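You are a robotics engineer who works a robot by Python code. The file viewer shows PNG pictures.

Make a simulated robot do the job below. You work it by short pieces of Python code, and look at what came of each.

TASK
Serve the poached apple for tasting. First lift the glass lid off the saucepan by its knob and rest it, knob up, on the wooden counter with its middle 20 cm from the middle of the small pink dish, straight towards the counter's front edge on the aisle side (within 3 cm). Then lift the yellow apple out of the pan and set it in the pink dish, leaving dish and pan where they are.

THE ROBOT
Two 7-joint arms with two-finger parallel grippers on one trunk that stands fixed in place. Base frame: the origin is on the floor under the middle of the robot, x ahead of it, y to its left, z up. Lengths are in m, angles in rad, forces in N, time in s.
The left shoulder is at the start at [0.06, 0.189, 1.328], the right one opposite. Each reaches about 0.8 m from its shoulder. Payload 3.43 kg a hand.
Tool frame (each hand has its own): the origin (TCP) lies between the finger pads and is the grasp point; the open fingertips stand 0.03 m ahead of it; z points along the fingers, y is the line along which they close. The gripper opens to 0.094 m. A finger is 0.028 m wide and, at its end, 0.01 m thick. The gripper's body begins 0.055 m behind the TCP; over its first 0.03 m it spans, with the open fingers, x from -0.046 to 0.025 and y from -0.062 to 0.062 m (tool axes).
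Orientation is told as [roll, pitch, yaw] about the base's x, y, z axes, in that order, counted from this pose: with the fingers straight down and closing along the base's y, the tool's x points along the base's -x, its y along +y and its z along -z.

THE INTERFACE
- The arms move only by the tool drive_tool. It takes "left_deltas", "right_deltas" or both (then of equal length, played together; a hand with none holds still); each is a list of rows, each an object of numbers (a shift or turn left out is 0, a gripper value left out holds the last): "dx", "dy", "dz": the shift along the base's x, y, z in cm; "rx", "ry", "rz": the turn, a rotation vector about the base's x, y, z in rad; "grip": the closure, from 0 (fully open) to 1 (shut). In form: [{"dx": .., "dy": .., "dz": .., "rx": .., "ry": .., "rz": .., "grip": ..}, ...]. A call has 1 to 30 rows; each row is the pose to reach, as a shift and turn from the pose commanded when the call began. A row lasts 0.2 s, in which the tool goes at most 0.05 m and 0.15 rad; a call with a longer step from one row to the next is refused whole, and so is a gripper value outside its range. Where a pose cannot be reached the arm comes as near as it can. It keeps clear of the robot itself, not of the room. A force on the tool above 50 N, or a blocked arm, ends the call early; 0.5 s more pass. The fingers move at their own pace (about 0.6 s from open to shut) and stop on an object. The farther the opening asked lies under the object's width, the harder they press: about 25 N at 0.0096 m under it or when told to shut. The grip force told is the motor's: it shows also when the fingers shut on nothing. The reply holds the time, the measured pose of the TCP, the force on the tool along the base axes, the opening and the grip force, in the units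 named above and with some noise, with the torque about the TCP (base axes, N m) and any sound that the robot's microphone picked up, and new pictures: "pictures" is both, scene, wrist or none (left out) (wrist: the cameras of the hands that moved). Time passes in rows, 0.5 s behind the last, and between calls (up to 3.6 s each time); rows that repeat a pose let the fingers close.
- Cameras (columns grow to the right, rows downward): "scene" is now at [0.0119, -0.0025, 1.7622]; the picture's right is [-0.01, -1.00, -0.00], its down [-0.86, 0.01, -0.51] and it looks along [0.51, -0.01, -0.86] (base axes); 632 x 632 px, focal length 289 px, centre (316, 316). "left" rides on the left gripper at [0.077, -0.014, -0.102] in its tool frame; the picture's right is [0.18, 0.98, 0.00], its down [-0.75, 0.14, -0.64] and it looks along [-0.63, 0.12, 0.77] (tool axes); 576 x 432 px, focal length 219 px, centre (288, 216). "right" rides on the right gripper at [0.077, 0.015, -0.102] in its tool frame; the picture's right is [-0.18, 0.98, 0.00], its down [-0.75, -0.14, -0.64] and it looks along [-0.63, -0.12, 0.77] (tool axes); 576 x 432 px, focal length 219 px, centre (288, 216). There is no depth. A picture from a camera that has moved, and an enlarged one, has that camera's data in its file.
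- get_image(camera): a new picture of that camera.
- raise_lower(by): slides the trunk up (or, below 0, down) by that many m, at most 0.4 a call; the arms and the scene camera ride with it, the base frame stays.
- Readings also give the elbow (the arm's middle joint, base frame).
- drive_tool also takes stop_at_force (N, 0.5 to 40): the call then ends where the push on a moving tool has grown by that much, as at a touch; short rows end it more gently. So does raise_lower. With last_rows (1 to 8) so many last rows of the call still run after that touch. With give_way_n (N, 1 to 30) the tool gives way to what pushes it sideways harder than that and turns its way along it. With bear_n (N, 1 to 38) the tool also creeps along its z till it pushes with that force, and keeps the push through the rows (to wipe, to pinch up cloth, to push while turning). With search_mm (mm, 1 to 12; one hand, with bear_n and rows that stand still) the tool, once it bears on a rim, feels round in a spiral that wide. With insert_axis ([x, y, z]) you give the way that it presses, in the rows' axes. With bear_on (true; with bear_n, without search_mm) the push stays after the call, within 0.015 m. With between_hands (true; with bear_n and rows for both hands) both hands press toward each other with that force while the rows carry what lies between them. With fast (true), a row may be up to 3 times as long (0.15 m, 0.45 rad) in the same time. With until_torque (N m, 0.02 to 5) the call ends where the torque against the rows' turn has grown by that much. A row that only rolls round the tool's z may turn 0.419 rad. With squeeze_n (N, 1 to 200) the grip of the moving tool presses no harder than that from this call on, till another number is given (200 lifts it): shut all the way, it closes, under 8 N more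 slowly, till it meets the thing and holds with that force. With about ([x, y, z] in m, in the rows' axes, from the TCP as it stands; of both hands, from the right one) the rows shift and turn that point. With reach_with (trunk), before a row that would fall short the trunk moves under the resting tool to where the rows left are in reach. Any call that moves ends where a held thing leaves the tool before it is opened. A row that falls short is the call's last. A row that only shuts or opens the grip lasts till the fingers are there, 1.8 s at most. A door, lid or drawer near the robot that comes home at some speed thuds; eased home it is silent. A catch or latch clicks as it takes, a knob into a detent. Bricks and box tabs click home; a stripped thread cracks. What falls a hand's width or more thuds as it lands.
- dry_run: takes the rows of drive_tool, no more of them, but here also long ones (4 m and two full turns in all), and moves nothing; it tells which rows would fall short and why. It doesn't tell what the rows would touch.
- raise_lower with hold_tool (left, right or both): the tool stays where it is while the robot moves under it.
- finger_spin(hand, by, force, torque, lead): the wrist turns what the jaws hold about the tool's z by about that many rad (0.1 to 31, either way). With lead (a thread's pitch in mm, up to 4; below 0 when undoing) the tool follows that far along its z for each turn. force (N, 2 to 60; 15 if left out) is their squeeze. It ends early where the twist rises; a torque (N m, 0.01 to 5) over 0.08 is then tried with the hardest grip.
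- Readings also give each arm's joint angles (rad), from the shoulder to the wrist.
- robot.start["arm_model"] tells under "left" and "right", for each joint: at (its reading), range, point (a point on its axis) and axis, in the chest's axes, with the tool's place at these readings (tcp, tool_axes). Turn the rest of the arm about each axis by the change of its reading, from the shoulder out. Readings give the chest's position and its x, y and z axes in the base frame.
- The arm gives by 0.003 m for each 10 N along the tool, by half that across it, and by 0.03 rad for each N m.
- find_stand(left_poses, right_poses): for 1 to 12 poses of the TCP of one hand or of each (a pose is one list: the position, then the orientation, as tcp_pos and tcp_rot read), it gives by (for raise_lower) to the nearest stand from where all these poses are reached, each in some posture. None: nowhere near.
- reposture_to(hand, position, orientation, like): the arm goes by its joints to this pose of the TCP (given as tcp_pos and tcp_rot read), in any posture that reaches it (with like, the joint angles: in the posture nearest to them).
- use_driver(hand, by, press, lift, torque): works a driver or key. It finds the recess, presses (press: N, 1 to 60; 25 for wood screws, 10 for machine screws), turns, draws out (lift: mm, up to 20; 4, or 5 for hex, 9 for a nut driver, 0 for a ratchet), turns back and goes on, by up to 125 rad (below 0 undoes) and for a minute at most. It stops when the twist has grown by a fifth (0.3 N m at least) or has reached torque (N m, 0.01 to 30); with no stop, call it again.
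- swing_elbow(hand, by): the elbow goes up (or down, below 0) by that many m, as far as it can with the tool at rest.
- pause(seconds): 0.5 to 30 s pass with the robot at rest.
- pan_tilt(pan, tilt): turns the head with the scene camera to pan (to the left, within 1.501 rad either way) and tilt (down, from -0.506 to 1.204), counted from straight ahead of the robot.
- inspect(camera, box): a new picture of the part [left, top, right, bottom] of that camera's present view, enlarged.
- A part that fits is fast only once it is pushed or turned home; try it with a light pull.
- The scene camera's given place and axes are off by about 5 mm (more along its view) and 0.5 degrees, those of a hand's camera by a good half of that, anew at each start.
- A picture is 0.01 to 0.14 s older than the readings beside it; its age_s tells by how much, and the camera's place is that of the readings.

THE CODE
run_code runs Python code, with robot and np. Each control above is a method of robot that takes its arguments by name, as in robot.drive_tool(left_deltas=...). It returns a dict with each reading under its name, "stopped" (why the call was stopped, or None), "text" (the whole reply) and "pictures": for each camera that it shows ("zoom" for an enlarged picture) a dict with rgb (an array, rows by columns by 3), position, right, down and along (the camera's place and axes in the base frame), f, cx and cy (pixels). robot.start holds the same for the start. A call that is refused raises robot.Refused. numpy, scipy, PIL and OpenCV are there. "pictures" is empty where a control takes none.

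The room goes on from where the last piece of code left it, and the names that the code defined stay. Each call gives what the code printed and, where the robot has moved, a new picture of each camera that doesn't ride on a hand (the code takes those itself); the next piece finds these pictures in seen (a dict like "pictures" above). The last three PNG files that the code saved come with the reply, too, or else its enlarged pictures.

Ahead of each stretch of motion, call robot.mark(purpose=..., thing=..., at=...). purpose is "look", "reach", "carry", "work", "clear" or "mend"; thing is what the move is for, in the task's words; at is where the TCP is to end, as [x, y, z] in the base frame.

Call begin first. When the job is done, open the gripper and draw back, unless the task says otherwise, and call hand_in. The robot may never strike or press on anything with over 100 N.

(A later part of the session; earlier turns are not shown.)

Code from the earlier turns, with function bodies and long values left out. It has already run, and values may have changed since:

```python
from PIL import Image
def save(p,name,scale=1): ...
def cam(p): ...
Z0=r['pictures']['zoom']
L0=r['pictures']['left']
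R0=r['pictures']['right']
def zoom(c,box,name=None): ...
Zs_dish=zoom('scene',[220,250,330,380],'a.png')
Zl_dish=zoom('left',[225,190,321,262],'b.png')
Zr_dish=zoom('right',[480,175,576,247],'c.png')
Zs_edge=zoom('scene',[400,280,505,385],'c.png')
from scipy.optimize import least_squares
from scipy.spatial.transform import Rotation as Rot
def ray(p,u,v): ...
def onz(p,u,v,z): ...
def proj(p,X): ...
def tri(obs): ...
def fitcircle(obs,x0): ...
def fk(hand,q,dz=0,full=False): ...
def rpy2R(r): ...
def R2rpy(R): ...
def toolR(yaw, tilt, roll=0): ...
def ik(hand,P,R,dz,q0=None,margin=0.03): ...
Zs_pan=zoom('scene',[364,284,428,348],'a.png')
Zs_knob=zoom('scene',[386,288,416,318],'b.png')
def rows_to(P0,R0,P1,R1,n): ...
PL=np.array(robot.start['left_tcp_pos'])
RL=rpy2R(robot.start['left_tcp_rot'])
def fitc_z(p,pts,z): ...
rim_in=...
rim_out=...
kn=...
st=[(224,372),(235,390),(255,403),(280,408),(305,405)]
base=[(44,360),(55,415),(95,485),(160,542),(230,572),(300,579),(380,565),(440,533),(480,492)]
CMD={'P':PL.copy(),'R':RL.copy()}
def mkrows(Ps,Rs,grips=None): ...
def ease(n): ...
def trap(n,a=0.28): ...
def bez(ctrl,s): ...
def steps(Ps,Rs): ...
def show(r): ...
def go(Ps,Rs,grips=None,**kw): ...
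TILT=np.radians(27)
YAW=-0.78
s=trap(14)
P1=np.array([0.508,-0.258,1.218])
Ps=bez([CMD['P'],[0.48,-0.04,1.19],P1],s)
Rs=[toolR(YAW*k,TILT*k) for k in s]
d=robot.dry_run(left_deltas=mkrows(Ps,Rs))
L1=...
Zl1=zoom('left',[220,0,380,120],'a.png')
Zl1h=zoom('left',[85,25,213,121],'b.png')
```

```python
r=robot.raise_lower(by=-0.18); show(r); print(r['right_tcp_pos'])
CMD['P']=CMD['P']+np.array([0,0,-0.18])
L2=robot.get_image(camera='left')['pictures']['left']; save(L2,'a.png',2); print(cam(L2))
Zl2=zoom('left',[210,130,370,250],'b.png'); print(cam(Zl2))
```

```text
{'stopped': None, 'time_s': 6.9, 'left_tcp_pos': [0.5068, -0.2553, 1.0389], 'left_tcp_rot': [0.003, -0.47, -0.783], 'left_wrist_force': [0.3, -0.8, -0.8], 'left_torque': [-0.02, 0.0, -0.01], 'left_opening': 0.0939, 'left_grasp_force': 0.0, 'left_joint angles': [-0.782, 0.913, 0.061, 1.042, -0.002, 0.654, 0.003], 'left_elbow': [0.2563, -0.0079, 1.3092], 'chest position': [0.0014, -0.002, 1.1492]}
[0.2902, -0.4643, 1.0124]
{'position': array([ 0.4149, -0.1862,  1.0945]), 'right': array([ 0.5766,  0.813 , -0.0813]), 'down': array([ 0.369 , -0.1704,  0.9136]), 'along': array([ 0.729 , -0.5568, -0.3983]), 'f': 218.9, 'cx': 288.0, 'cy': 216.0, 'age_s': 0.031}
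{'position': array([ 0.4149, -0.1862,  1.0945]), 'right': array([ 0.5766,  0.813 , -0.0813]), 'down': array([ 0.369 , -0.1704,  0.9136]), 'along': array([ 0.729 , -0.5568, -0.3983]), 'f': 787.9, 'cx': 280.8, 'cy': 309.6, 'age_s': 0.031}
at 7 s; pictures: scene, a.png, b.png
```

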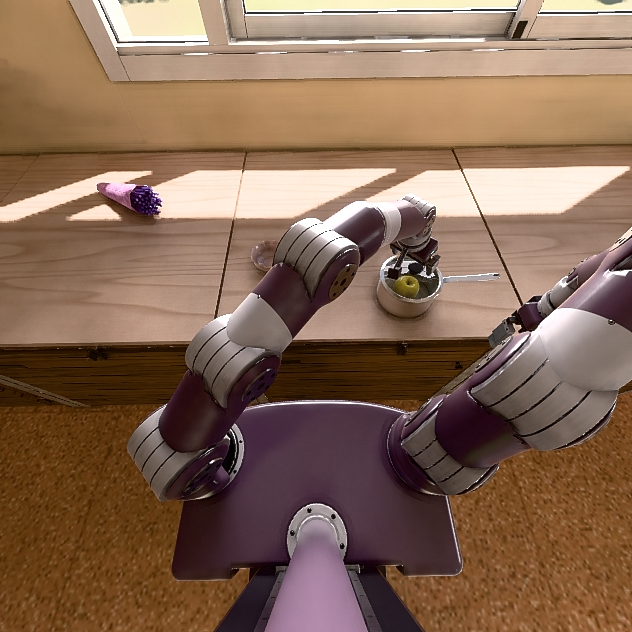

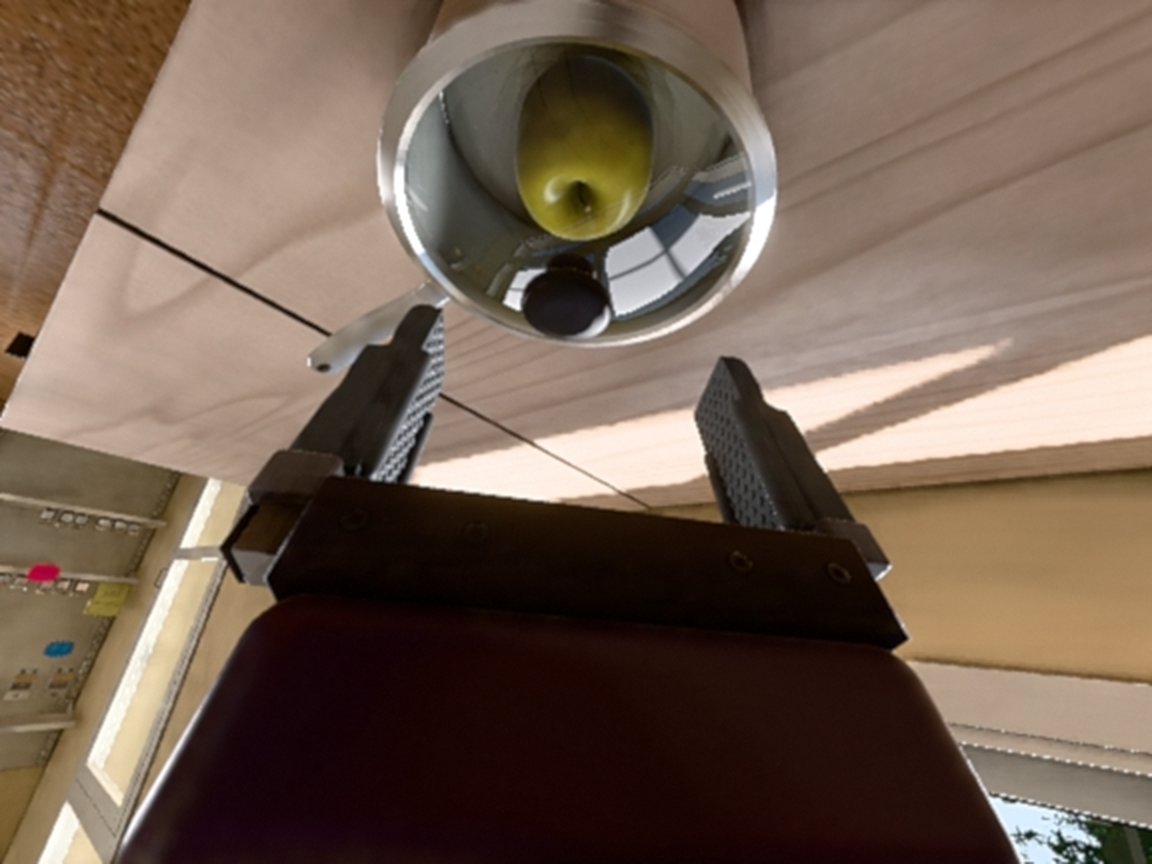

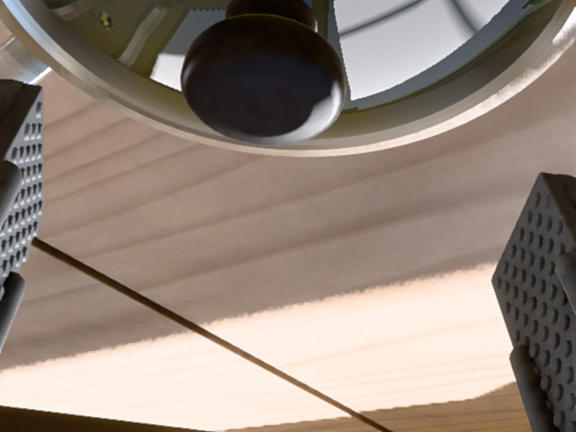

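```python
S2=seen['scene']
Zl2k=zoom('left',[236,110,332,182],'a.png'); print(cam(Zl2k))
Zl2p=zoom('left',[168,0,408,180],'b.png'); print(cam(Zl2p))
Zs2=zoom('scene',[370,225,475,330],'c.png'); print(cam(Zs2))
```

```text
{'position': array([ 0.4149, -0.1862,  1.0945]), 'right': array([ 0.5766,  0.813 , -0.0813]), 'down': array([ 0.369 , -0.1704,  0.9136]), 'along': array([ 0.729 , -0.5568, -0.3983]), 'f': 1313.1, 'cx': 312.0, 'cy': 636.0, 'age_s': 0.031}
{'position': array([ 0.4149, -0.1862,  1.0945]), 'right': array([ 0.5766,  0.813 , -0.0813]), 'down': array([ 0.369 , -0.1704,  0.9136]), 'along': array([ 0.729 , -0.5568, -0.3983]), 'f': 525.3, 'cx': 288.0, 'cy': 518.4, 'age_s': 0.031}
{'position': array([ 0.0117, -0.0038,  1.5847]), 'right': array([-0.0126, -0.9999, -0.0019]), 'down': array([-0.8572,  0.0118, -0.5149]), 'along': array([ 0.5148, -0.0049, -0.8573]), 'f': 1740.0, 'cx': -325.0, 'cy': 547.7, 'age_s': 0.035}
at 7 s; pictures: a.png, b.png, c.png
```

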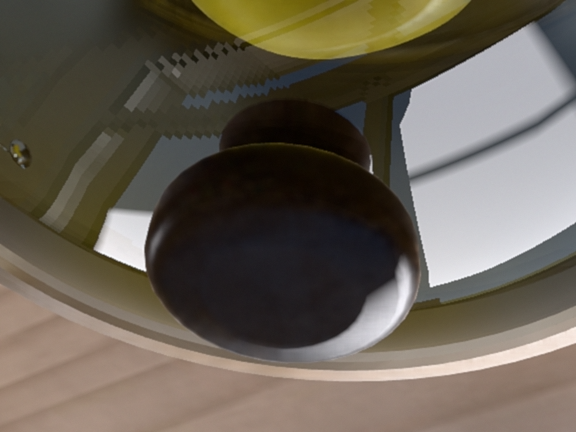

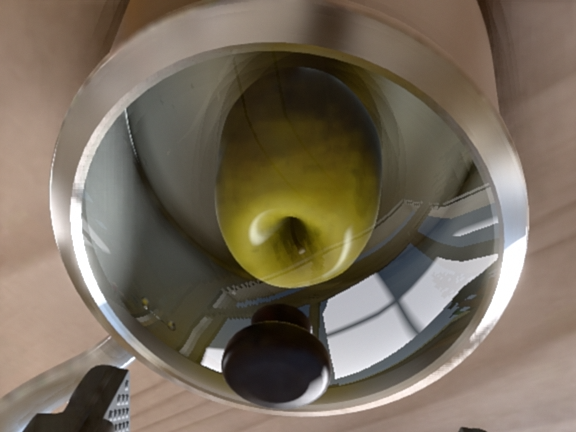

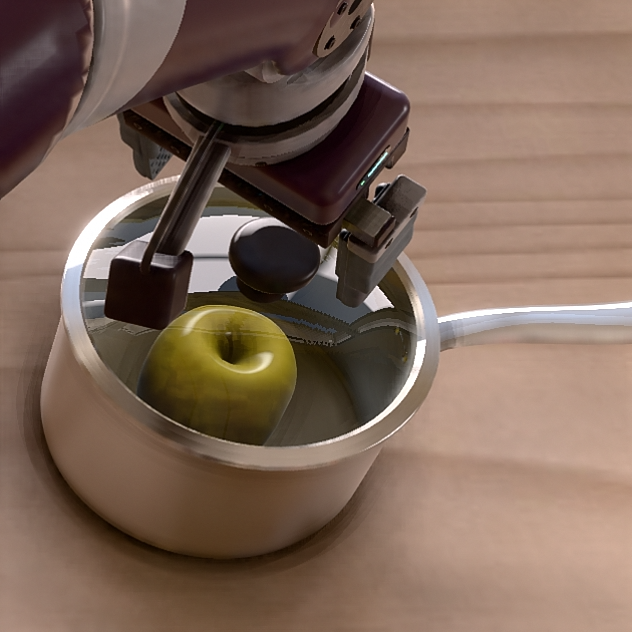

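```python
Zl2h=zoom('left',[40,95,176,197],'a.png'); print(cam(Zl2h))
Zs2h=zoom('scene',[440,250,545,355],'b.png'); print(cam(Zs2h))
Zs2d=zoom('scene',[195,235,310,350],'c.png'); print(cam(Zs2d))
```

```text
{'position': array([ 0.4149, -0.1862,  1.0945]), 'right': array([ 0.5766,  0.813 , -0.0813]), 'down': array([ 0.369 , -0.1704,  0.9136]), 'along': array([ 0.729 , -0.5568, -0.3983]), 'f': 926.9, 'cx': 1050.4, 'cy': 512.5, 'age_s': 0.031}
{'position': array([ 0.0117, -0.0038,  1.5847]), 'right': array([-0.0126, -0.9999, -0.0019]), 'down': array([-0.8572,  0.0118, -0.5149]), 'along': array([ 0.5148, -0.0049, -0.8573]), 'f': 1740.0, 'cx': -746.4, 'cy': 397.3, 'age_s': 0.035}
{'position': array([ 0.0117, -0.0038,  1.5847]), 'right': array([-0.0126, -0.9999, -0.0019]), 'down': array([-0.8572,  0.0118, -0.5149]), 'along': array([ 0.5148, -0.0049, -0.8573]), 'f': 1588.7, 'cx': 665.0, 'cy': 445.1, 'age_s': 0.035}
at 7 s; pictures: a.png, b.png, c.png
```

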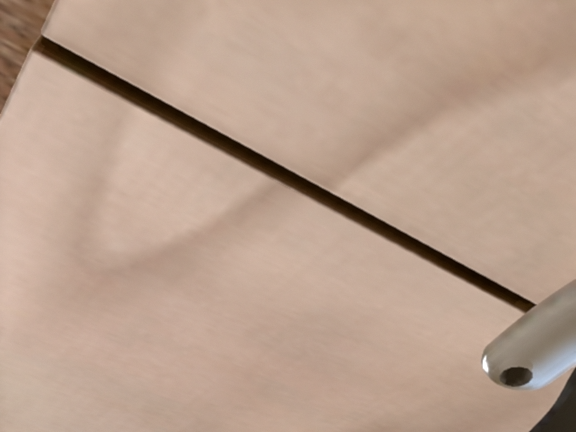

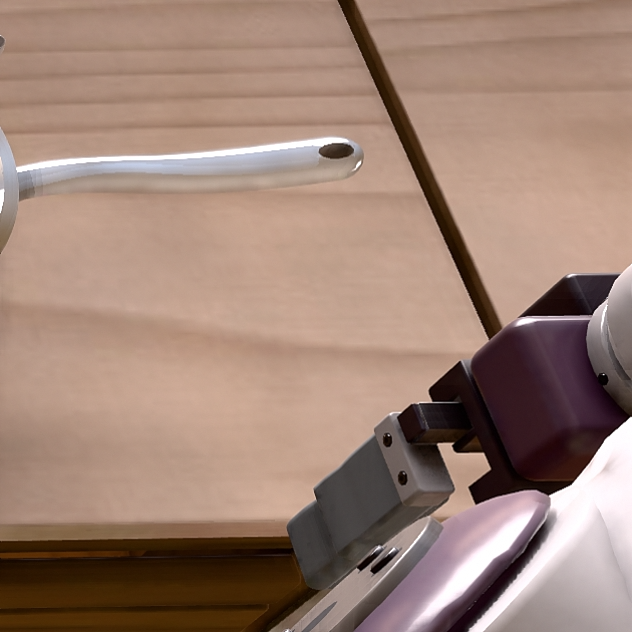

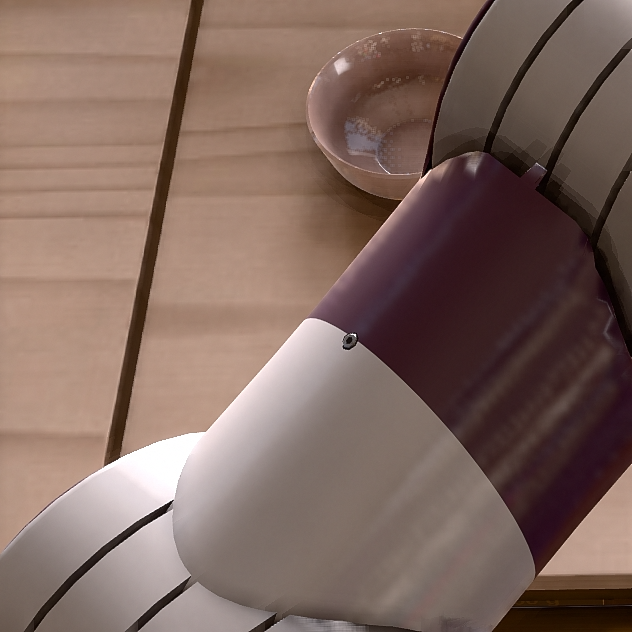

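```python
def corr(p,e):
    B=np.array([p['right'],p['down'],p['along']]).T
    B2=B@Rot.from_rotvec(e[3:6]).as_matrix()
    q=dict(p); q['position']=np.array(p['position'])+B@e[:3]; q['right'],q['down'],q['along']=B2.T; return q
# observations: (cam, view id, picture, pixels)
PT={'hole':[('s','s0',Zs_edge,(412,166)),('s','s2',Zs2h,(336,150)),('l','l1',Zl1h,(476,352)),('l','l2',Zl2h,(516,376)),('r','r0',R0,(277,224))],
    'seamR':[('l','l1',Zl1h,(58,53)),('l','l2',Zl2h,(39,42)),('r','r0',R0,(212.5,149.5))],
    'seamL':[('s','s0',Zs_dish,(87,550)),('l','l0',L0,(386,111))],
    'stem':[('s','s0',Zs_pan,(301,272)),('l','l2',Zl2p,(302,250)),('s','s2',Zs2,(229,336))]}
CI={'lid_in':[('s','s0',Zs_pan,rim_in),
              ('s','s2',Zs2,[(80,295),(90,250),(120,215),(165,195),(100,355),(150,405),(210,435),(280,447),(350,433),(395,395),(416,335),(405,285)]),
              ('l','l2',Zl2p,[(82,210),(95,155),(135,100),(200,60),(285,43),(370,62),(440,108),(485,170),(500,235),(485,300),(440,355),(380,390),(190,375),(130,330),(95,270)]),
              ('l','l1',Zl1,[(63,20),(72,90),(105,170),(160,232),(230,270),(300,277),(380,252),(450,188),(500,100),(518,20)])],
    'dish':[('s','s0',Zs_dish,[(282,124),(300,116),(325,114),(360,122),(385,142),(396,172),(390,203),(372,230)]),
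            ('s','s2',Zs2d,[(306,108),(315,78),(345,47),(385,31),(420,28),(460,38),(315,140),(345,165),(385,176),(420,174)]),
            ('l','l0',Zl_dish,[(121,270),(135,229),(180,188),(230,169),(280,165),(340,177),(390,207),(425,249),(435,285),(420,330),(380,366),(160,344),(133,314)]),
            ('r','r0',Zr_dish,[(322,300),(335,265),(380,217),(440,175),(500,146),(570,123),(340,333),(385,344),(450,337),(520,317),(570,295)])]}
KN=[('s','s0',Zs_knob,kn),('s','s2',Zs2,[(229,255),(240,229),(272,217),(305,228),(320,258),(308,284),(275,294),(243,283)]),
    ('l','l1',Zl1,[(215,125),(228,75),(272,50),(318,70),(335,125),(320,175),(278,197),(232,177)]),
    ('l','l2',Zl2k,[(145,255),(165,195),(220,152),(285,143),(350,162),(400,205),(420,270),(398,325),(345,355),(290,361),(225,345),(170,305)])]
EDGE=[('s','s0',Zs_dish,[(5,551),(200,549),(400,546),(620,544)]),('s','s0',Z0,[(5,541),(300,537),(620,530)]),('s','s2',Zs2h,[(5,524),(280,520)]),('s','s2',Zs2d,[(540,575),(625,574)]),
      ('l','l0',L0,[(5,27),(200,70),(570,148.5)]),('r','r0',R0,[(5,189),(400,113),(570,81.5)]),('l','l2',L2,[(95,1),(2,204)]),('l','l1',L1,[(116,1),(25,174)])]
def ba(PT,CI,KN,EDGE,extra=None,ex0=None):
    views=sorted({o[1] for d in (PT,CI) for v in d.values() for o in v}|{o[1] for o in KN+EDGE})
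    par={'cs':np.zeros(6),'cl':np.zeros(6),'cr':np.zeros(6),'knob':np.array([0.533,-0.283,0.97,0.021,0.007]),'edge':np.array([0.38,0,0.846])}
    for v in views: par['v'+v]=np.zeros(6)
    for k,v in PT.items(): par[k]=tri([(o[2],*o[3]) for o in v])[0]
    par['lid_in']=np.array([0.535,-0.284,0.93,0.079]); par['dish']=np.array([0.669,0.144,0.885,0.06])
    if ex0: par.update(ex0)
    keys=list(par); idx=np.cumsum([0]+[len(par[k]) for k in keys])
    def un(x): return {k:x[idx[i]:idx[i+1]] for i,k in enumerate(keys)}
    def res(x,rep=False):
        p=un(x); out={}
        C=lambda o: corr(o[2],p['c'+o[0]]+p.get('v'+o[1],0))
        sg=lambda o,X: np.linalg.norm(X-o[2]['position'])*max(1.5/o[2]['f'],0.0012)
        out['prior']=np.r_[p['cs']/np.r_[.004,.004,.007,.006,.006,.006],p['cl']/np.r_[.002,.002,.003,.004,.004,.004],p['cr']/np.r_[.002,.002,.003,.004,.004,.004],np.concatenate([p['v'+v]/np.r_[[.0006]*3,[.001]*3] for v in views])]
        for k,v in PT.items():
            out[k]=np.concatenate([np.cross(p[k]-ray(C(o),*o[3])[0],ray(C(o),*o[3])[1])/sg(o,p[k]) for o in v])
        for k,v in CI.items():
            l=[]
            for o in v:
                c=C(o)
                for u,w in o[3]:
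                    P=onz(c,u,w,p[k][2]); l.append((np.hypot(*(P[:2]-p[k][:2]))-p[k][3])/sg(o,P)/2)
            out[k]=np.array(l)
        l=[]; K=p['knob']; Sc=np.array([1,1,K[3]/K[4]])
        for o in KN:
            c=C(o)
            for u,w in o[3]:
                a,d=ray(c,u,w); a=(a-K[:3])*Sc; d=d*Sc; d/=np.linalg.norm(d); l.append((np.linalg.norm(np.cross(a,d))-K[3])/sg(o,K[:3])/2)
        out['knob']=np.array(l); out['conc']=(K[:2]-p['lid_in'][:2])/0.0005
        l=[]; E=p['edge']
        for o in EDGE:
            c=C(o)
            for u,w in o[3]:
                P=onz(c,u,w,E[2]); l.append((P[0]-E[0]-E[1]*P[1])/sg(o,P)/1.5)
        for k in ('seamR','seamL'): l+= [(p[k][2]-E[2])/0.001,(p[k][0]-E[0]-E[1]*p[k][1])/0.001]
        out['edge']=np.array(l)
        if extra: out.update(extra(p,C,sg))
        if rep: return out
        return np.concatenate(list(out.values()))
    s=least_squares(res,np.concatenate([par[k] for k in keys]),loss='soft_l1',x_scale=0.01)
    sd=np.sqrt(np.diag(np.linalg.pinv(s.jac.T@s.jac)))
    p=un(s.x); sd=un(sd)
    for k in keys:
        if not k.startswith('v'): print(k,np.round(p[k],4),np.round(sd[k],4))
    print({k:round(float(np.sqrt(np.mean(v**2))),2) for k,v in res(s.x,True).items()})
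    return p
BA=ba(PT,CI,KN,EDGE)
cl=corr(Zl2k,BA['cl']+BA['vl2'])
for z in (0.945,0.95,0.955,0.96): print(z,fitc_z(cl,[(219,143),(230,119),(255,103),(290,98),(330,108),(358,130),(370,160)],z))
```

```text
cs [ 0.      0.0013 -0.0083 -0.0043  0.0003  0.0042] [0.0031 0.0034 0.0031 0.0037 0.0032 0.0029]
cl [-0.0006 -0.0005 -0.0046  0.0009 -0.0021 -0.0014] [0.0017 0.0018 0.0028 0.003  0.0036 0.0028]
cr [ 0.0004  0.0003  0.0031 -0.0003 -0.0013 -0.0008] [0.0019 0.0018 0.004  0.0034 0.0037 0.0029]
knob [ 0.5317 -0.2882  0.9656  0.0207  0.0108] [0.0027 0.0024 0.0027 0.0003 0.0007]
edge [3.803e-01 5.000e-04 8.298e-01] [0.0022 0.0033 0.0038]
hole [ 0.5302 -0.5333  0.9266] [0.0029 0.0033 0.003 ]
seamR [ 0.3802 -0.6515  0.8299] [0.0027 0.0045 0.0038]
seamL [0.3808 0.2978 0.83  ] [0.0026 0.0032 0.004 ]
stem [ 0.538  -0.287   0.8967] [0.0054 0.004  0.0077]
lid_in [ 0.532  -0.2879  0.9233  0.0801] [0.0027 0.0024 0.0029 0.0006]
dish [0.6698 0.1424 0.8827 0.0594] [0.0047 0.0027 0.0047 0.0006]
{'prior': 0.37, 'hole': 0.39, 'seamR': 0.38, 'seamL': 0.18, 'stem': 0.28, 'lid_in': 0.43, 'dish': 0.7, 'knob': 0.42, 'conc': 0.59, 'edge': 0.35}
0.945 (array([ 0.5318, -0.2888,  0.0119]), np.float64(0.0001))
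0.95 (array([ 0.5278, -0.2853,  0.0115]), np.float64(0.0001))
0.955 (array([ 0.5238, -0.2819,  0.0111]), np.float64(0.0001))
0.96 (array([ 0.5198, -0.2784,  0.0107]), np.float64(0.0001))
at 7 s; pictures: none, as the robot has not moved
```

```python
from PIL import ImageDraw
Pm=np.array(r['left_tcp_pos']); Rm=rpy2R(r['left_tcp_rot'])
Zf1=zoom('left',[165,145,261,241]); Zf2=zoom('left',[318,170,414,266])
def overlay(p,e,ptsets,name,sc=1.5):
    im=Image.fromarray(p['rgb']); im=im.resize((int(im.width*sc),int(im.height*sc)),Image.LANCZOS); d=ImageDraw.Draw(im)
    c=corr(p,e)
    for pts,col in ptsets:
        for u,v in proj(c,np.array(pts))*sc: d.ellipse([u-2,v-2,u+2,v+2],fill=col)
    im.save(name)
tp=[Pm+Rm@np.array([x,y,z]) for x in (-0.014,0,0.014) for y in (-0.047,0.047) for z in (0.03,0.02,0.01,0)]
for Z,n in ((Zf1,'a.png'),(Zf2,'b.png')):
    Z2=corr(Z,BA['cl'])
    im=Image.fromarray(Z['rgb']).resize((1152,864),Image.LANCZOS); d=ImageDraw.Draw(im)
    for c,col in ((Z,'red'),(Z2,'lime')):
        for u,v in proj(c,np.array(tp))*2: d.ellipse([u-3,v-3,u+3,v+3],fill=col)
    im.save(n); print(cam(Z))
```

```text
{'position': array([ 0.4149, -0.1862,  1.0945]), 'right': array([ 0.5766,  0.813 , -0.0813]), 'down': array([ 0.369 , -0.1704,  0.9136]), 'along': array([ 0.729 , -0.5568, -0.3983]), 'f': 984.8, 'cx': 625.5, 'cy': 319.5, 'age_s': 0.031}
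{'position': array([ 0.4149, -0.1862,  1.0945]), 'right': array([ 0.5766,  0.813 , -0.0813]), 'down': array([ 0.369 , -0.1704,  0.9136]), 'along': array([ 0.729 , -0.5568, -0.3983]), 'f': 984.8, 'cx': -63.0, 'cy': 207.0, 'age_s': 0.031}
at 7 s; pictures: a.png, b.png
```

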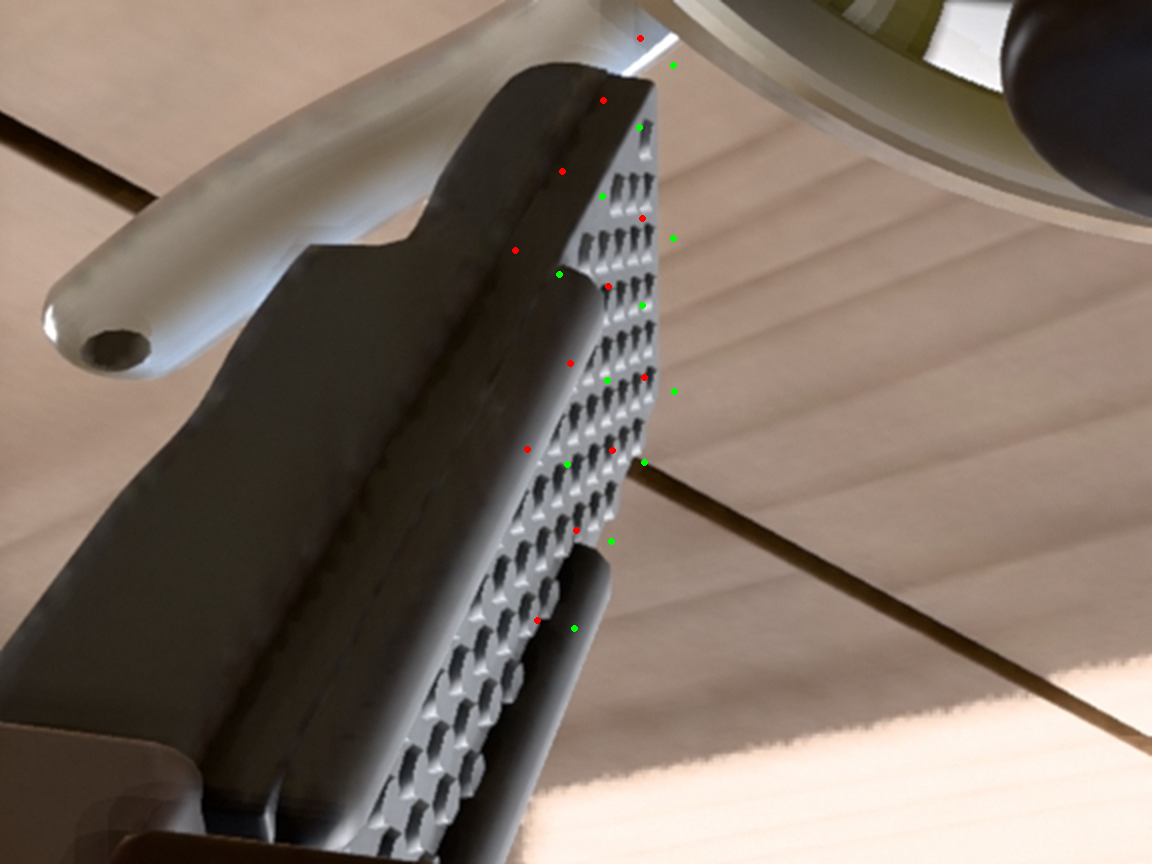

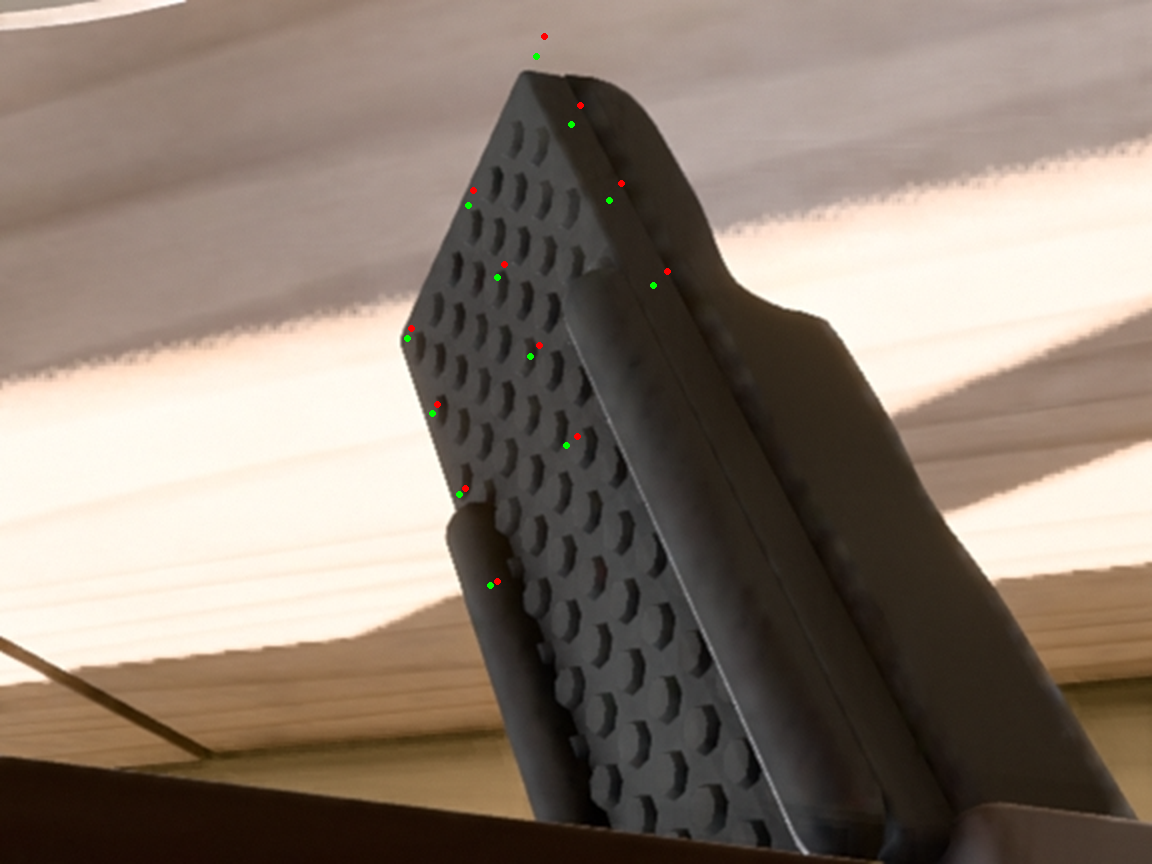

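```python
FT=[(Zf1,(655/2,82/2),(1,-1)),(Zf1,(657/2,405/2),(-1,-1)),(Zf2,(524/2,71/2),(1,1)),(Zf2,(401/2,343/2),(-1,1))]
Pm2,Rm2=Pm.copy(),Rm.copy()
def extra_f(p,C,sg):
    l=[]; w,hy,tz=p['fing']
    for Z,uv,(sx,sy) in FT:
        X=Pm2+Rm2@np.array([sx*w,sy*hy,tz]); a,d=ray(corr(Z,p['cl']),*uv); l+=list(np.cross(X-a,d)/0.0005)
    l+=[(w-0.0137)/0.0005,(hy-0.047)/0.0003,(tz-0.03)/0.0007]
    return {'fing':np.array(l)}
BA=ba(PT,CI,KN,EDGE,extra_f,{'fing':np.array([0.0137,0.047,0.03])})
cl=corr(Zl2k,BA['cl']+BA['vl2'])
for z in (0.945,0.95): print(z,fitc_z(cl,[(219,143),(230,119),(255,103),(290,98),(330,108),(358,130),(370,160)],z))
print(Rm.T@(BA['knob'][:3]-Pm))
```

```text
cs [-0.0003  0.0013 -0.0079 -0.0048 -0.0002  0.0034] [0.003  0.0033 0.0028 0.0036 0.0031 0.0025]
cl [ 0.0004 -0.0015 -0.004   0.0002 -0.0018 -0.0008] [0.0006 0.0007 0.0013 0.0029 0.0033 0.0024]
cr [ 0.0005  0.0001  0.0038 -0.     -0.001  -0.0014] [0.0019 0.0017 0.0041 0.0033 0.0033 0.0028]
knob [ 0.5326 -0.2877  0.9642  0.0207  0.0109] [0.0015 0.0012 0.0017 0.0003 0.0007]
edge [ 3.806e-01 -4.000e-04  8.283e-01] [0.0017 0.0028 0.0032]
hole [ 0.5312 -0.533   0.9251] [0.0018 0.0025 0.0022]
seamR [ 0.3811 -0.6512  0.8283] [0.0018 0.0039 0.0031]
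seamL [0.3809 0.2989 0.8284] [0.0022 0.0026 0.0033]
stem [ 0.539  -0.2866  0.895 ] [0.005  0.0035 0.0075]
lid_in [ 0.5329 -0.2874  0.9219  0.0802] [0.0015 0.0012 0.002  0.0005]
dish [0.67   0.1435 0.8814 0.0595] [0.0038 0.0015 0.0041 0.0006]
fing [0.0137 0.047  0.0299] [0.0003 0.0003 0.0007]
{'prior': 0.37, 'hole': 0.42, 'seamR': 0.4, 'seamL': 0.18, 'stem': 0.3, 'lid_in': 0.43, 'dish': 0.69, 'knob': 0.42, 'conc': 0.61, 'edge': 0.37, 'fing': 0.29}
0.945 (array([ 0.5315, -0.2873,  0.0118]), np.float64(0.0001))
0.95 (array([ 0.5275, -0.2838,  0.0114]), np.float64(0.0001))
[-0.00282461 -0.00502207  0.08525931]
at 7 s; pictures: none, as the robot has not moved
```

```python
K=BA['knob'][:3].copy(); Rg=toolR(YAW,TILT)
Pg=K-Rg@np.array([0,0,0.018]); print(Pg, CMD['P'], Pm)
s=trap(6,0.4)
Ps=bez([CMD['P'],Pg-Rg[:,2]*0.03,Pg],s); Rs=[Rg]*6
print(steps(Ps,Rs), robot.dry_run(left_deltas=mkrows(Ps,Rs))['text'])
robot.mark(purpose='reach',thing='knob of the glass lid',at=[float(v) for v in Pg])
r=go(Ps,Rs,grips=[0.08,0.16,0.24,0.3,0.3,0.3],pictures='wrist'); L3=r['pictures']['left']; save(L3,'a.png',2)
Z3=zoom('left',[205,125,365,245],'b.png')
```

```text
[ 0.52678683 -0.2819502   0.98018976] [ 0.508 -0.258  1.038] [ 0.5068 -0.2553  1.0389]
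(np.float64(0.017560688528657626), 0.0) every row is in reach
{'stopped': None, 'time_s': 8.5, 'left_tcp_pos': [0.5261, -0.2801, 0.9811], 'left_tcp_rot': [-0.003, -0.465, -0.781], 'left_wrist_force': [-0.3, 0.1, 0.2], 'left_torque': [0.01, 0.0, 0.01], 'left_opening': 0.0651, 'left_grasp_force': 0.0, 'left_joint angles': [-0.787, 1.154, 0.017, 0.82, 0.0, 0.682, 0.007], 'left_elbow': [0.2756, -0.0272, 1.2449], "left joints allow a turn about the tool's z of": [2.967, -2.967], 'chest position': [0.0016, -0.0022, 1.1491]}
at 8 s; pictures: scene, a.png, b.png
```

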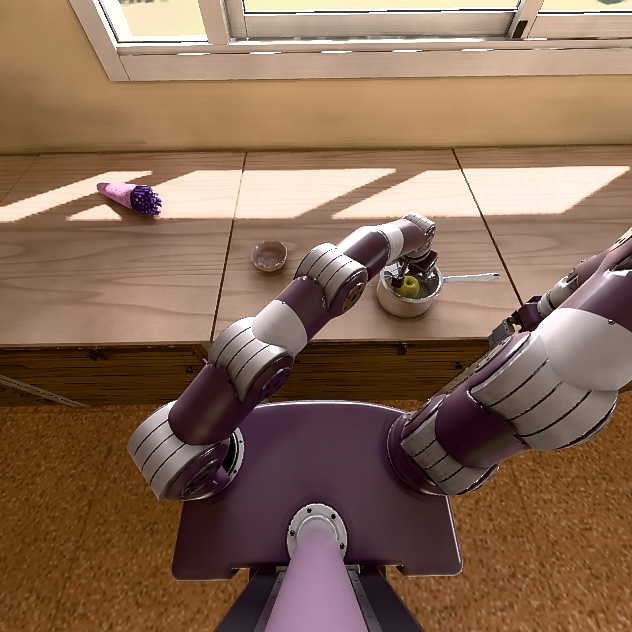

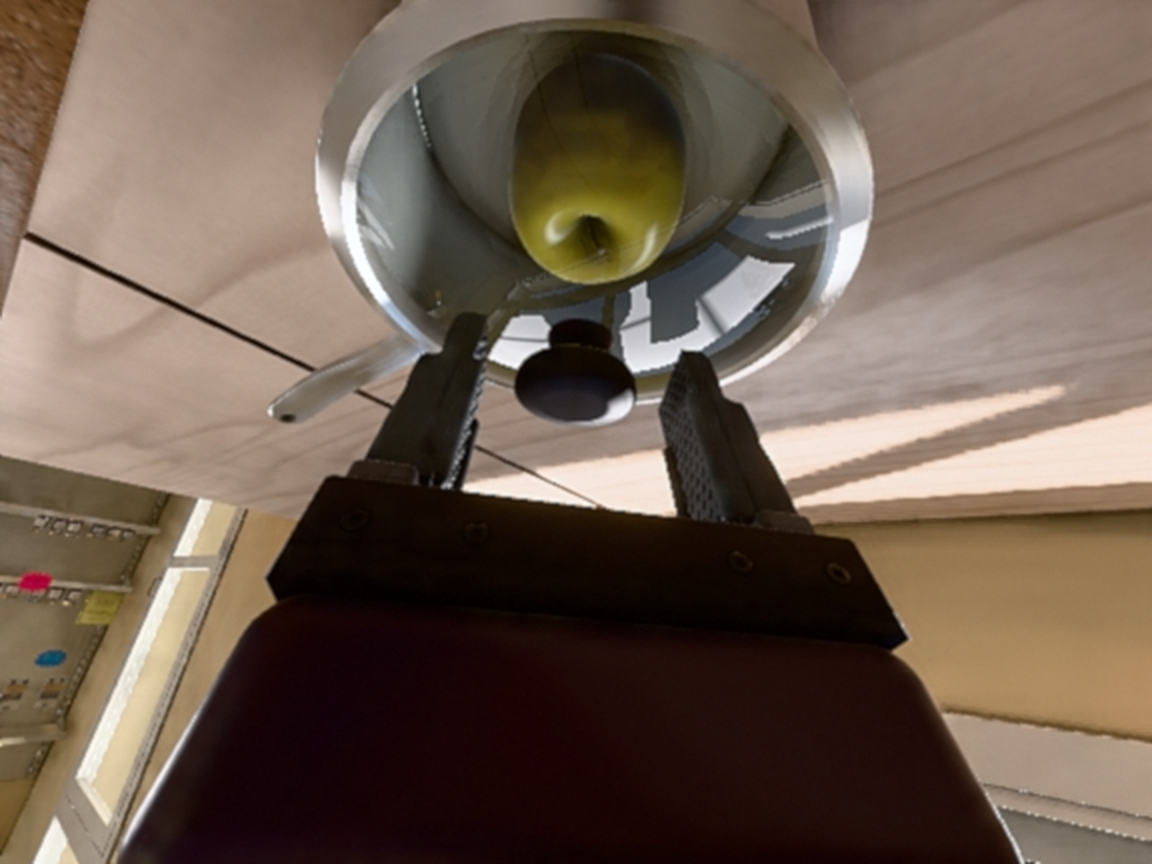

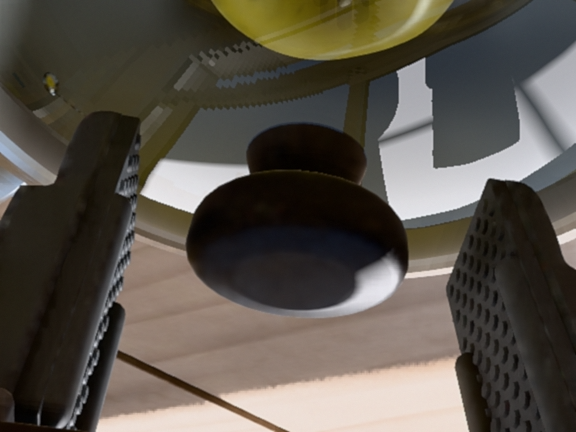

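```python
Pm3=np.array(r['left_tcp_pos']); Rm3=rpy2R(r['left_tcp_rot'])
Zs3d=zoom('scene',[240,228,298,286],'a.png'); print(cam(Zs3d))
Z3a=zoom('left',[150,0,450,225],'b.png')
KN.append(('l','l3',Z3,[(186,247),(198,208),(240,178),(290,170),(350,180),(392,210),(409,260),(395,293),(350,313),(300,317),(250,307),(205,282)]))
PT['hole'].append(('l','l3',L3,(144,208.5)))
PT['seamR'].append(('l','l3',L3,(13,117.5)))
BA=ba(PT,CI,KN,EDGE,extra_f,{'fing':np.array([0.0137,0.047,0.03])})
print(Rm3.T@(BA['knob'][:3]-Pm3))
```

```text
{'position': array([ 0.012 , -0.0041,  1.5847]), 'right': array([-0.0126, -0.9999, -0.0021]), 'down': array([-0.8573,  0.0119, -0.5147]), 'along': array([ 0.5147, -0.0047, -0.8574]), 'f': 3149.9, 'cx': 828.1, 'cy': 958.9, 'age_s': 0.029}
cs [-0.0004  0.0011 -0.0078 -0.0047 -0.0004  0.003 ] [0.003  0.0033 0.0028 0.0035 0.0031 0.0024]
cl [ 0.0002 -0.0016 -0.004  -0.0002 -0.0006 -0.0001] [0.0006 0.0007 0.0013 0.0028 0.003  0.0024]
cr [ 0.0006  0.0002  0.0041 -0.0002 -0.0007 -0.0016] [0.0019 0.0017 0.0043 0.0033 0.0033 0.0028]
knob [ 0.533  -0.2873  0.9643  0.0209  0.0103] [0.0014 0.0011 0.0014 0.0002 0.0004]
edge [ 0.3811 -0.0009  0.8278] [0.0016 0.0028 0.0029]
hole [ 0.5319 -0.5329  0.9248] [0.0017 0.0024 0.0019]
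seamR [ 0.382  -0.6511  0.8279] [0.0017 0.0038 0.0029]
seamL [0.3811 0.2993 0.8279] [0.0022 0.0025 0.0031]
stem [ 0.5395 -0.2863  0.895 ] [0.005  0.0035 0.0075]
lid_in [ 0.5333 -0.287   0.9219  0.0802] [0.0014 0.0012 0.0017 0.0005]
dish [0.6703 0.1438 0.8813 0.0595] [0.0038 0.0014 0.0041 0.0006]
fing [0.0137 0.047  0.0299] [0.0003 0.0003 0.0007]
{'prior': 0.39, 'hole': 0.39, 'seamR': 0.37, 'seamL': 0.19, 'stem': 0.3, 'lid_in': 0.42, 'dish': 0.69, 'knob': 0.51, 'conc': 0.59, 'edge': 0.38, 'fing': 0.26}
[-0.00134845 -0.00023206  0.01951057]
at 8 s; pictures: a.png, b.png
```

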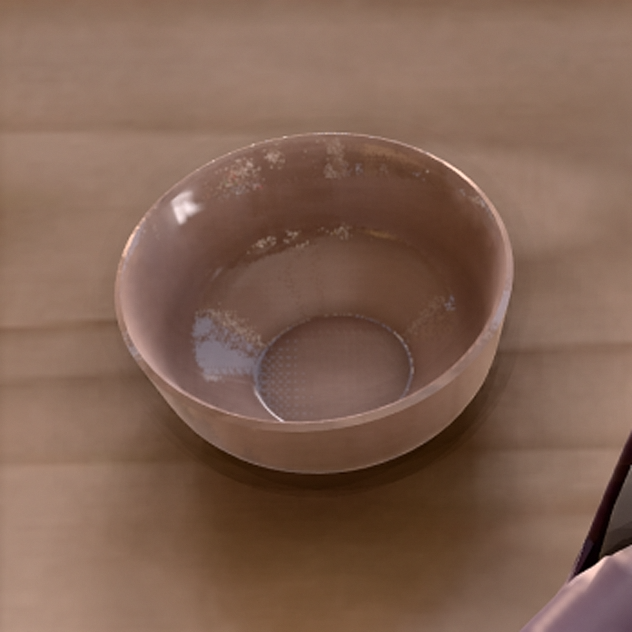

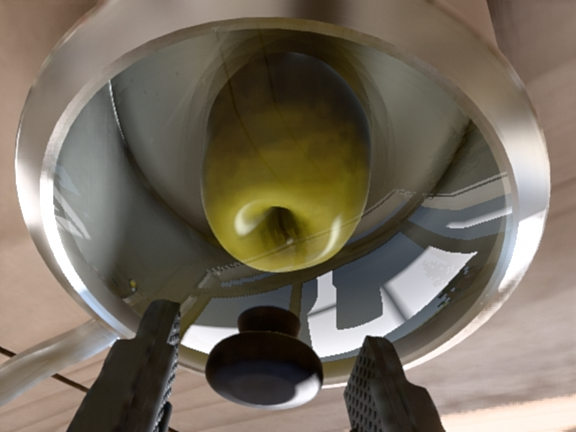

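```python
robot.mark(purpose='reach',thing='knob of the glass lid',at=[float(v) for v in Pg])
r=go([CMD['P']],[CMD['R']],grips=[1.0],pictures='wrist')
Z4=zoom('left',[150,0,450,225],'a.png')
CI['dish'].append(('s','s3',Zs3d,[(115,296),(128,240),(175,183),(250,143),(330,131),(410,145),(478,188),(513,262),(503,320),(455,378),(385,417),(300,431),(220,421),(155,383),(122,335)]))
BA=ba(PT,CI,KN,EDGE,extra_f,{'fing':np.array([0.0137,0.047,0.03])})
cs=corr(Zs3d,BA['cs'])
for z in (0.828,0.832,0.836,0.84,0.844): print(z,fitc_z(cs,[(256,375),(268,342),(300,320),(340,314),(385,324),(410,352),(412,380),(400,400),(262,402),(280,420)],z))
```

```text
{'stopped': None, 'time_s': 9.4, 'left_tcp_pos': [0.5248, -0.2802, 0.9825], 'left_tcp_rot': [0.003, -0.471, -0.785], 'left_wrist_force': [-1.3, -0.7, 3.5], 'left_mean force': [-0.71, -0.36, 2.87], 'left_torque': [0.02, -0.18, -0.03], 'left_opening': 0.0403, 'left_grasp_force': 25.3, 'left_joint angles': [-0.789, 1.15, 0.019, 0.822, -0.007, 0.677, 0.01], 'left_elbow': [0.2714, -0.0247, 1.2443], "left joints allow a turn about the tool's z of": [2.967, -2.967], 'chest position': [0.001, -0.0021, 1.1491]}
cs [-0.0005  0.0006 -0.0076 -0.005  -0.0003  0.0032] [0.003  0.0031 0.0027 0.0035 0.0031 0.0024]
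cl [ 0.0002 -0.0016 -0.004  -0.0001 -0.0007 -0.    ] [0.0006 0.0007 0.0012 0.0028 0.003  0.0023]
cr [ 0.0005  0.0001  0.0046 -0.0002 -0.0009 -0.0014] [0.0019 0.0017 0.0044 0.0032 0.0033 0.0028]
knob [ 0.533  -0.2873  0.9643  0.0209  0.0103] [0.0014 0.0011 0.0014 0.0002 0.0004]
edge [ 3.812e-01 -7.000e-04  8.278e-01] [0.0016 0.0027 0.0029]
hole [ 0.5319 -0.5329  0.9247] [0.0017 0.0024 0.0019]
seamR [ 0.382  -0.651   0.8279] [0.0016 0.0038 0.0029]
seamL [0.3813 0.2993 0.8279] [0.0021 0.0024 0.0031]
stem [ 0.5395 -0.2862  0.895 ] [0.005  0.0035 0.0075]
lid_in [ 0.5333 -0.287   0.9219  0.0802] [0.0014 0.0012 0.0017 0.0005]
dish [0.6708 0.1439 0.8807 0.0597] [0.0038 0.0014 0.0041 0.0005]
fing [0.0137 0.047  0.0299] [0.0003 0.0003 0.0007]
{'prior': 0.38, 'hole': 0.39, 'seamR': 0.36, 'seamL': 0.18, 'stem': 0.3, 'lid_in': 0.42, 'dish': 0.6, 'knob': 0.51, 'conc': 0.6, 'edge': 0.38, 'fing': 0.26}
0.828 (array([0.6793, 0.1459, 0.0249]), np.float64(0.0006))
0.832 (array([0.6758, 0.1451, 0.0248]), np.float64(0.0006))
0.836 (array([0.6723, 0.1444, 0.0246]), np.float64(0.0006))
0.84 (array([0.6688, 0.1436, 0.0245]), np.float64(0.0006))
0.844 (array([0.6652, 0.1428, 0.0244]), np.float64(0.0006))
at 9 s; pictures: scene, a.png
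```

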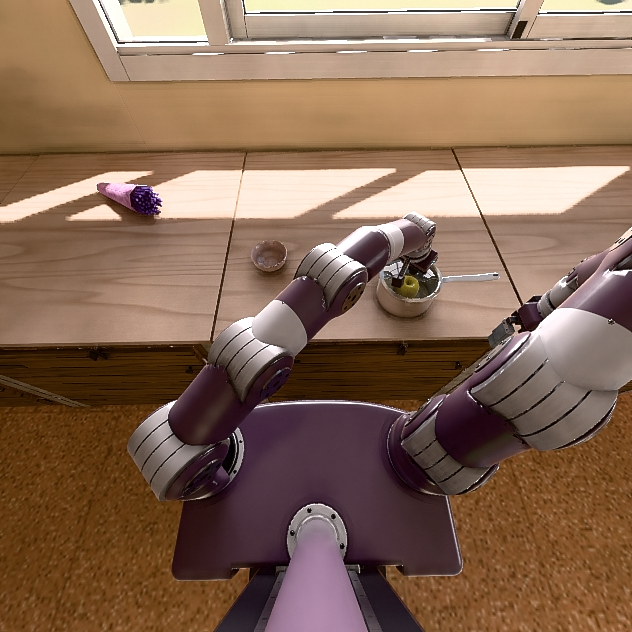

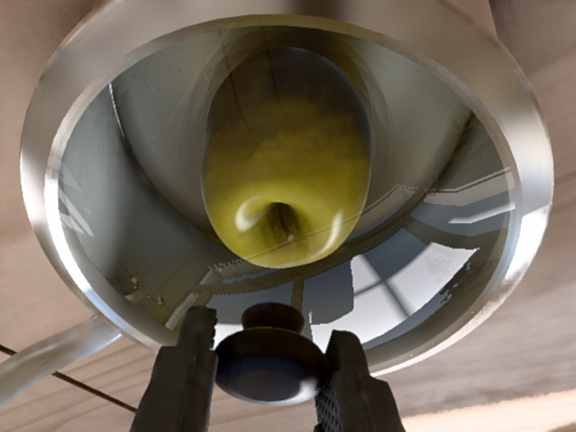

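```python
def dense(*segs):
    out=[]
    for c in segs: out.append(bez(c,np.linspace(0,1,200)))
    B=np.vstack(out); L=np.r_[0,np.cumsum(np.linalg.norm(np.diff(B,axis=0),axis=1))]
    return B,L
def sample(B,L,vmax=0.04,acc=0.008,v0=0.0,v1=0.0):
    # steps per row grow by acc at most
    T=L[-1]; x=np.linspace(0,T,4000); v=np.minimum(vmax,np.minimum(np.sqrt(v0**2+2*acc*x),np.sqrt(v1**2+2*acc*(T-x))))
    t=np.r_[0,np.cumsum(np.diff(x)/np.maximum((v[1:]+v[:-1])/2,1e-6))]
    n=int(np.ceil(t[-1])); d=np.interp(np.linspace(0,t[-1],n+1)[1:],t,x)
    return np.array([np.interp(d,L,B[:,k]) for k in range(3)]).T,d/T
def sm(s,a,b):
    x=np.clip((s-a)/(b-a),0,1); return x*x*(3-2*x)
YAW2=-0.3; R2=toolR(YAW2,TILT)
kt=np.array([-0.001,0,0.0205])
LIDXY=np.array([0.474,0.144])
Pe=np.r_[LIDXY-(R2@kt)[:2],0.925]
P0=CMD['P'].copy(); Pa=P0+[-0.001,0.001,0.025]
B,L=dense([P0,Pa],[Pa,Pa+[0,0,0.06],[0.485,-0.08,1.05],Pe+[0,0,0.11],Pe])
Ps,s=sample(B,L,0.04,0.007); Rs=[toolR(YAW+(YAW2-YAW)*k,TILT) for k in sm(s,0.08,0.92)]
print(np.round(Ps,3),steps(Ps,Rs)); d=robot.dry_run(left_deltas=mkrows(Ps,Rs)); print(d['text'])
if 'every row' in d['text']:
    robot.mark(purpose='carry',thing='glass lid',at=[float(Pe[0]),float(Pe[1]),0.897])
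    r=go(Ps,Rs,pictures='wrist'); L5=r['pictures']['left']; save(L5,'a.png',2)
    Zs5=zoom('scene',[200,215,330,345],'b.png')
    Zr5=zoom('right',[336,90,576,270],'c.png')
```

```text
[[ 0.527 -0.282  0.984]
 [ 0.526 -0.281  0.994]
 [ 0.526 -0.28   1.011]
 [ 0.523 -0.265  1.028]
 [ 0.518 -0.237  1.038]
 [ 0.511 -0.2    1.043]
 [ 0.505 -0.162  1.044]
 [ 0.499 -0.123  1.043]
 [ 0.493 -0.084  1.041]
 [ 0.487 -0.045  1.036]
 [ 0.482 -0.006  1.029]
 [ 0.477  0.032  1.021]
 [ 0.473  0.069  1.008]
 [ 0.469  0.102  0.992]
 [ 0.466  0.126  0.974]
 [ 0.465  0.14   0.954]
 [ 0.464  0.146  0.938]
 [ 0.464  0.147  0.928]
 [ 0.464  0.147  0.925]] (np.float64(0.03940344777588264), 0.06476032174943587)
every row is in reach
{'stopped': None, 'time_s': 14.2, 'left_tcp_pos': [0.4642, 0.1481, 0.9258], 'left_tcp_rot': [-0.004, -0.469, -0.299], 'left_wrist_force': [-0.1, 0.0, -2.6], 'left_torque': [0.04, -0.02, -0.03], 'left_opening': 0.0403, 'left_grasp_force': 25.1, 'left_joint angles': [-0.035, -0.145, 1.433, 1.285, 0.831, 0.166, -1.061], 'left_elbow': [0.1991, 0.1824, 1.3202], "left joints allow a turn about the tool's z of": [2.269, -5.934], 'chest position': [0.0019, -0.0011, 1.1504]}
at 14 s; pictures: scene, a.png, b.png, c.png
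```

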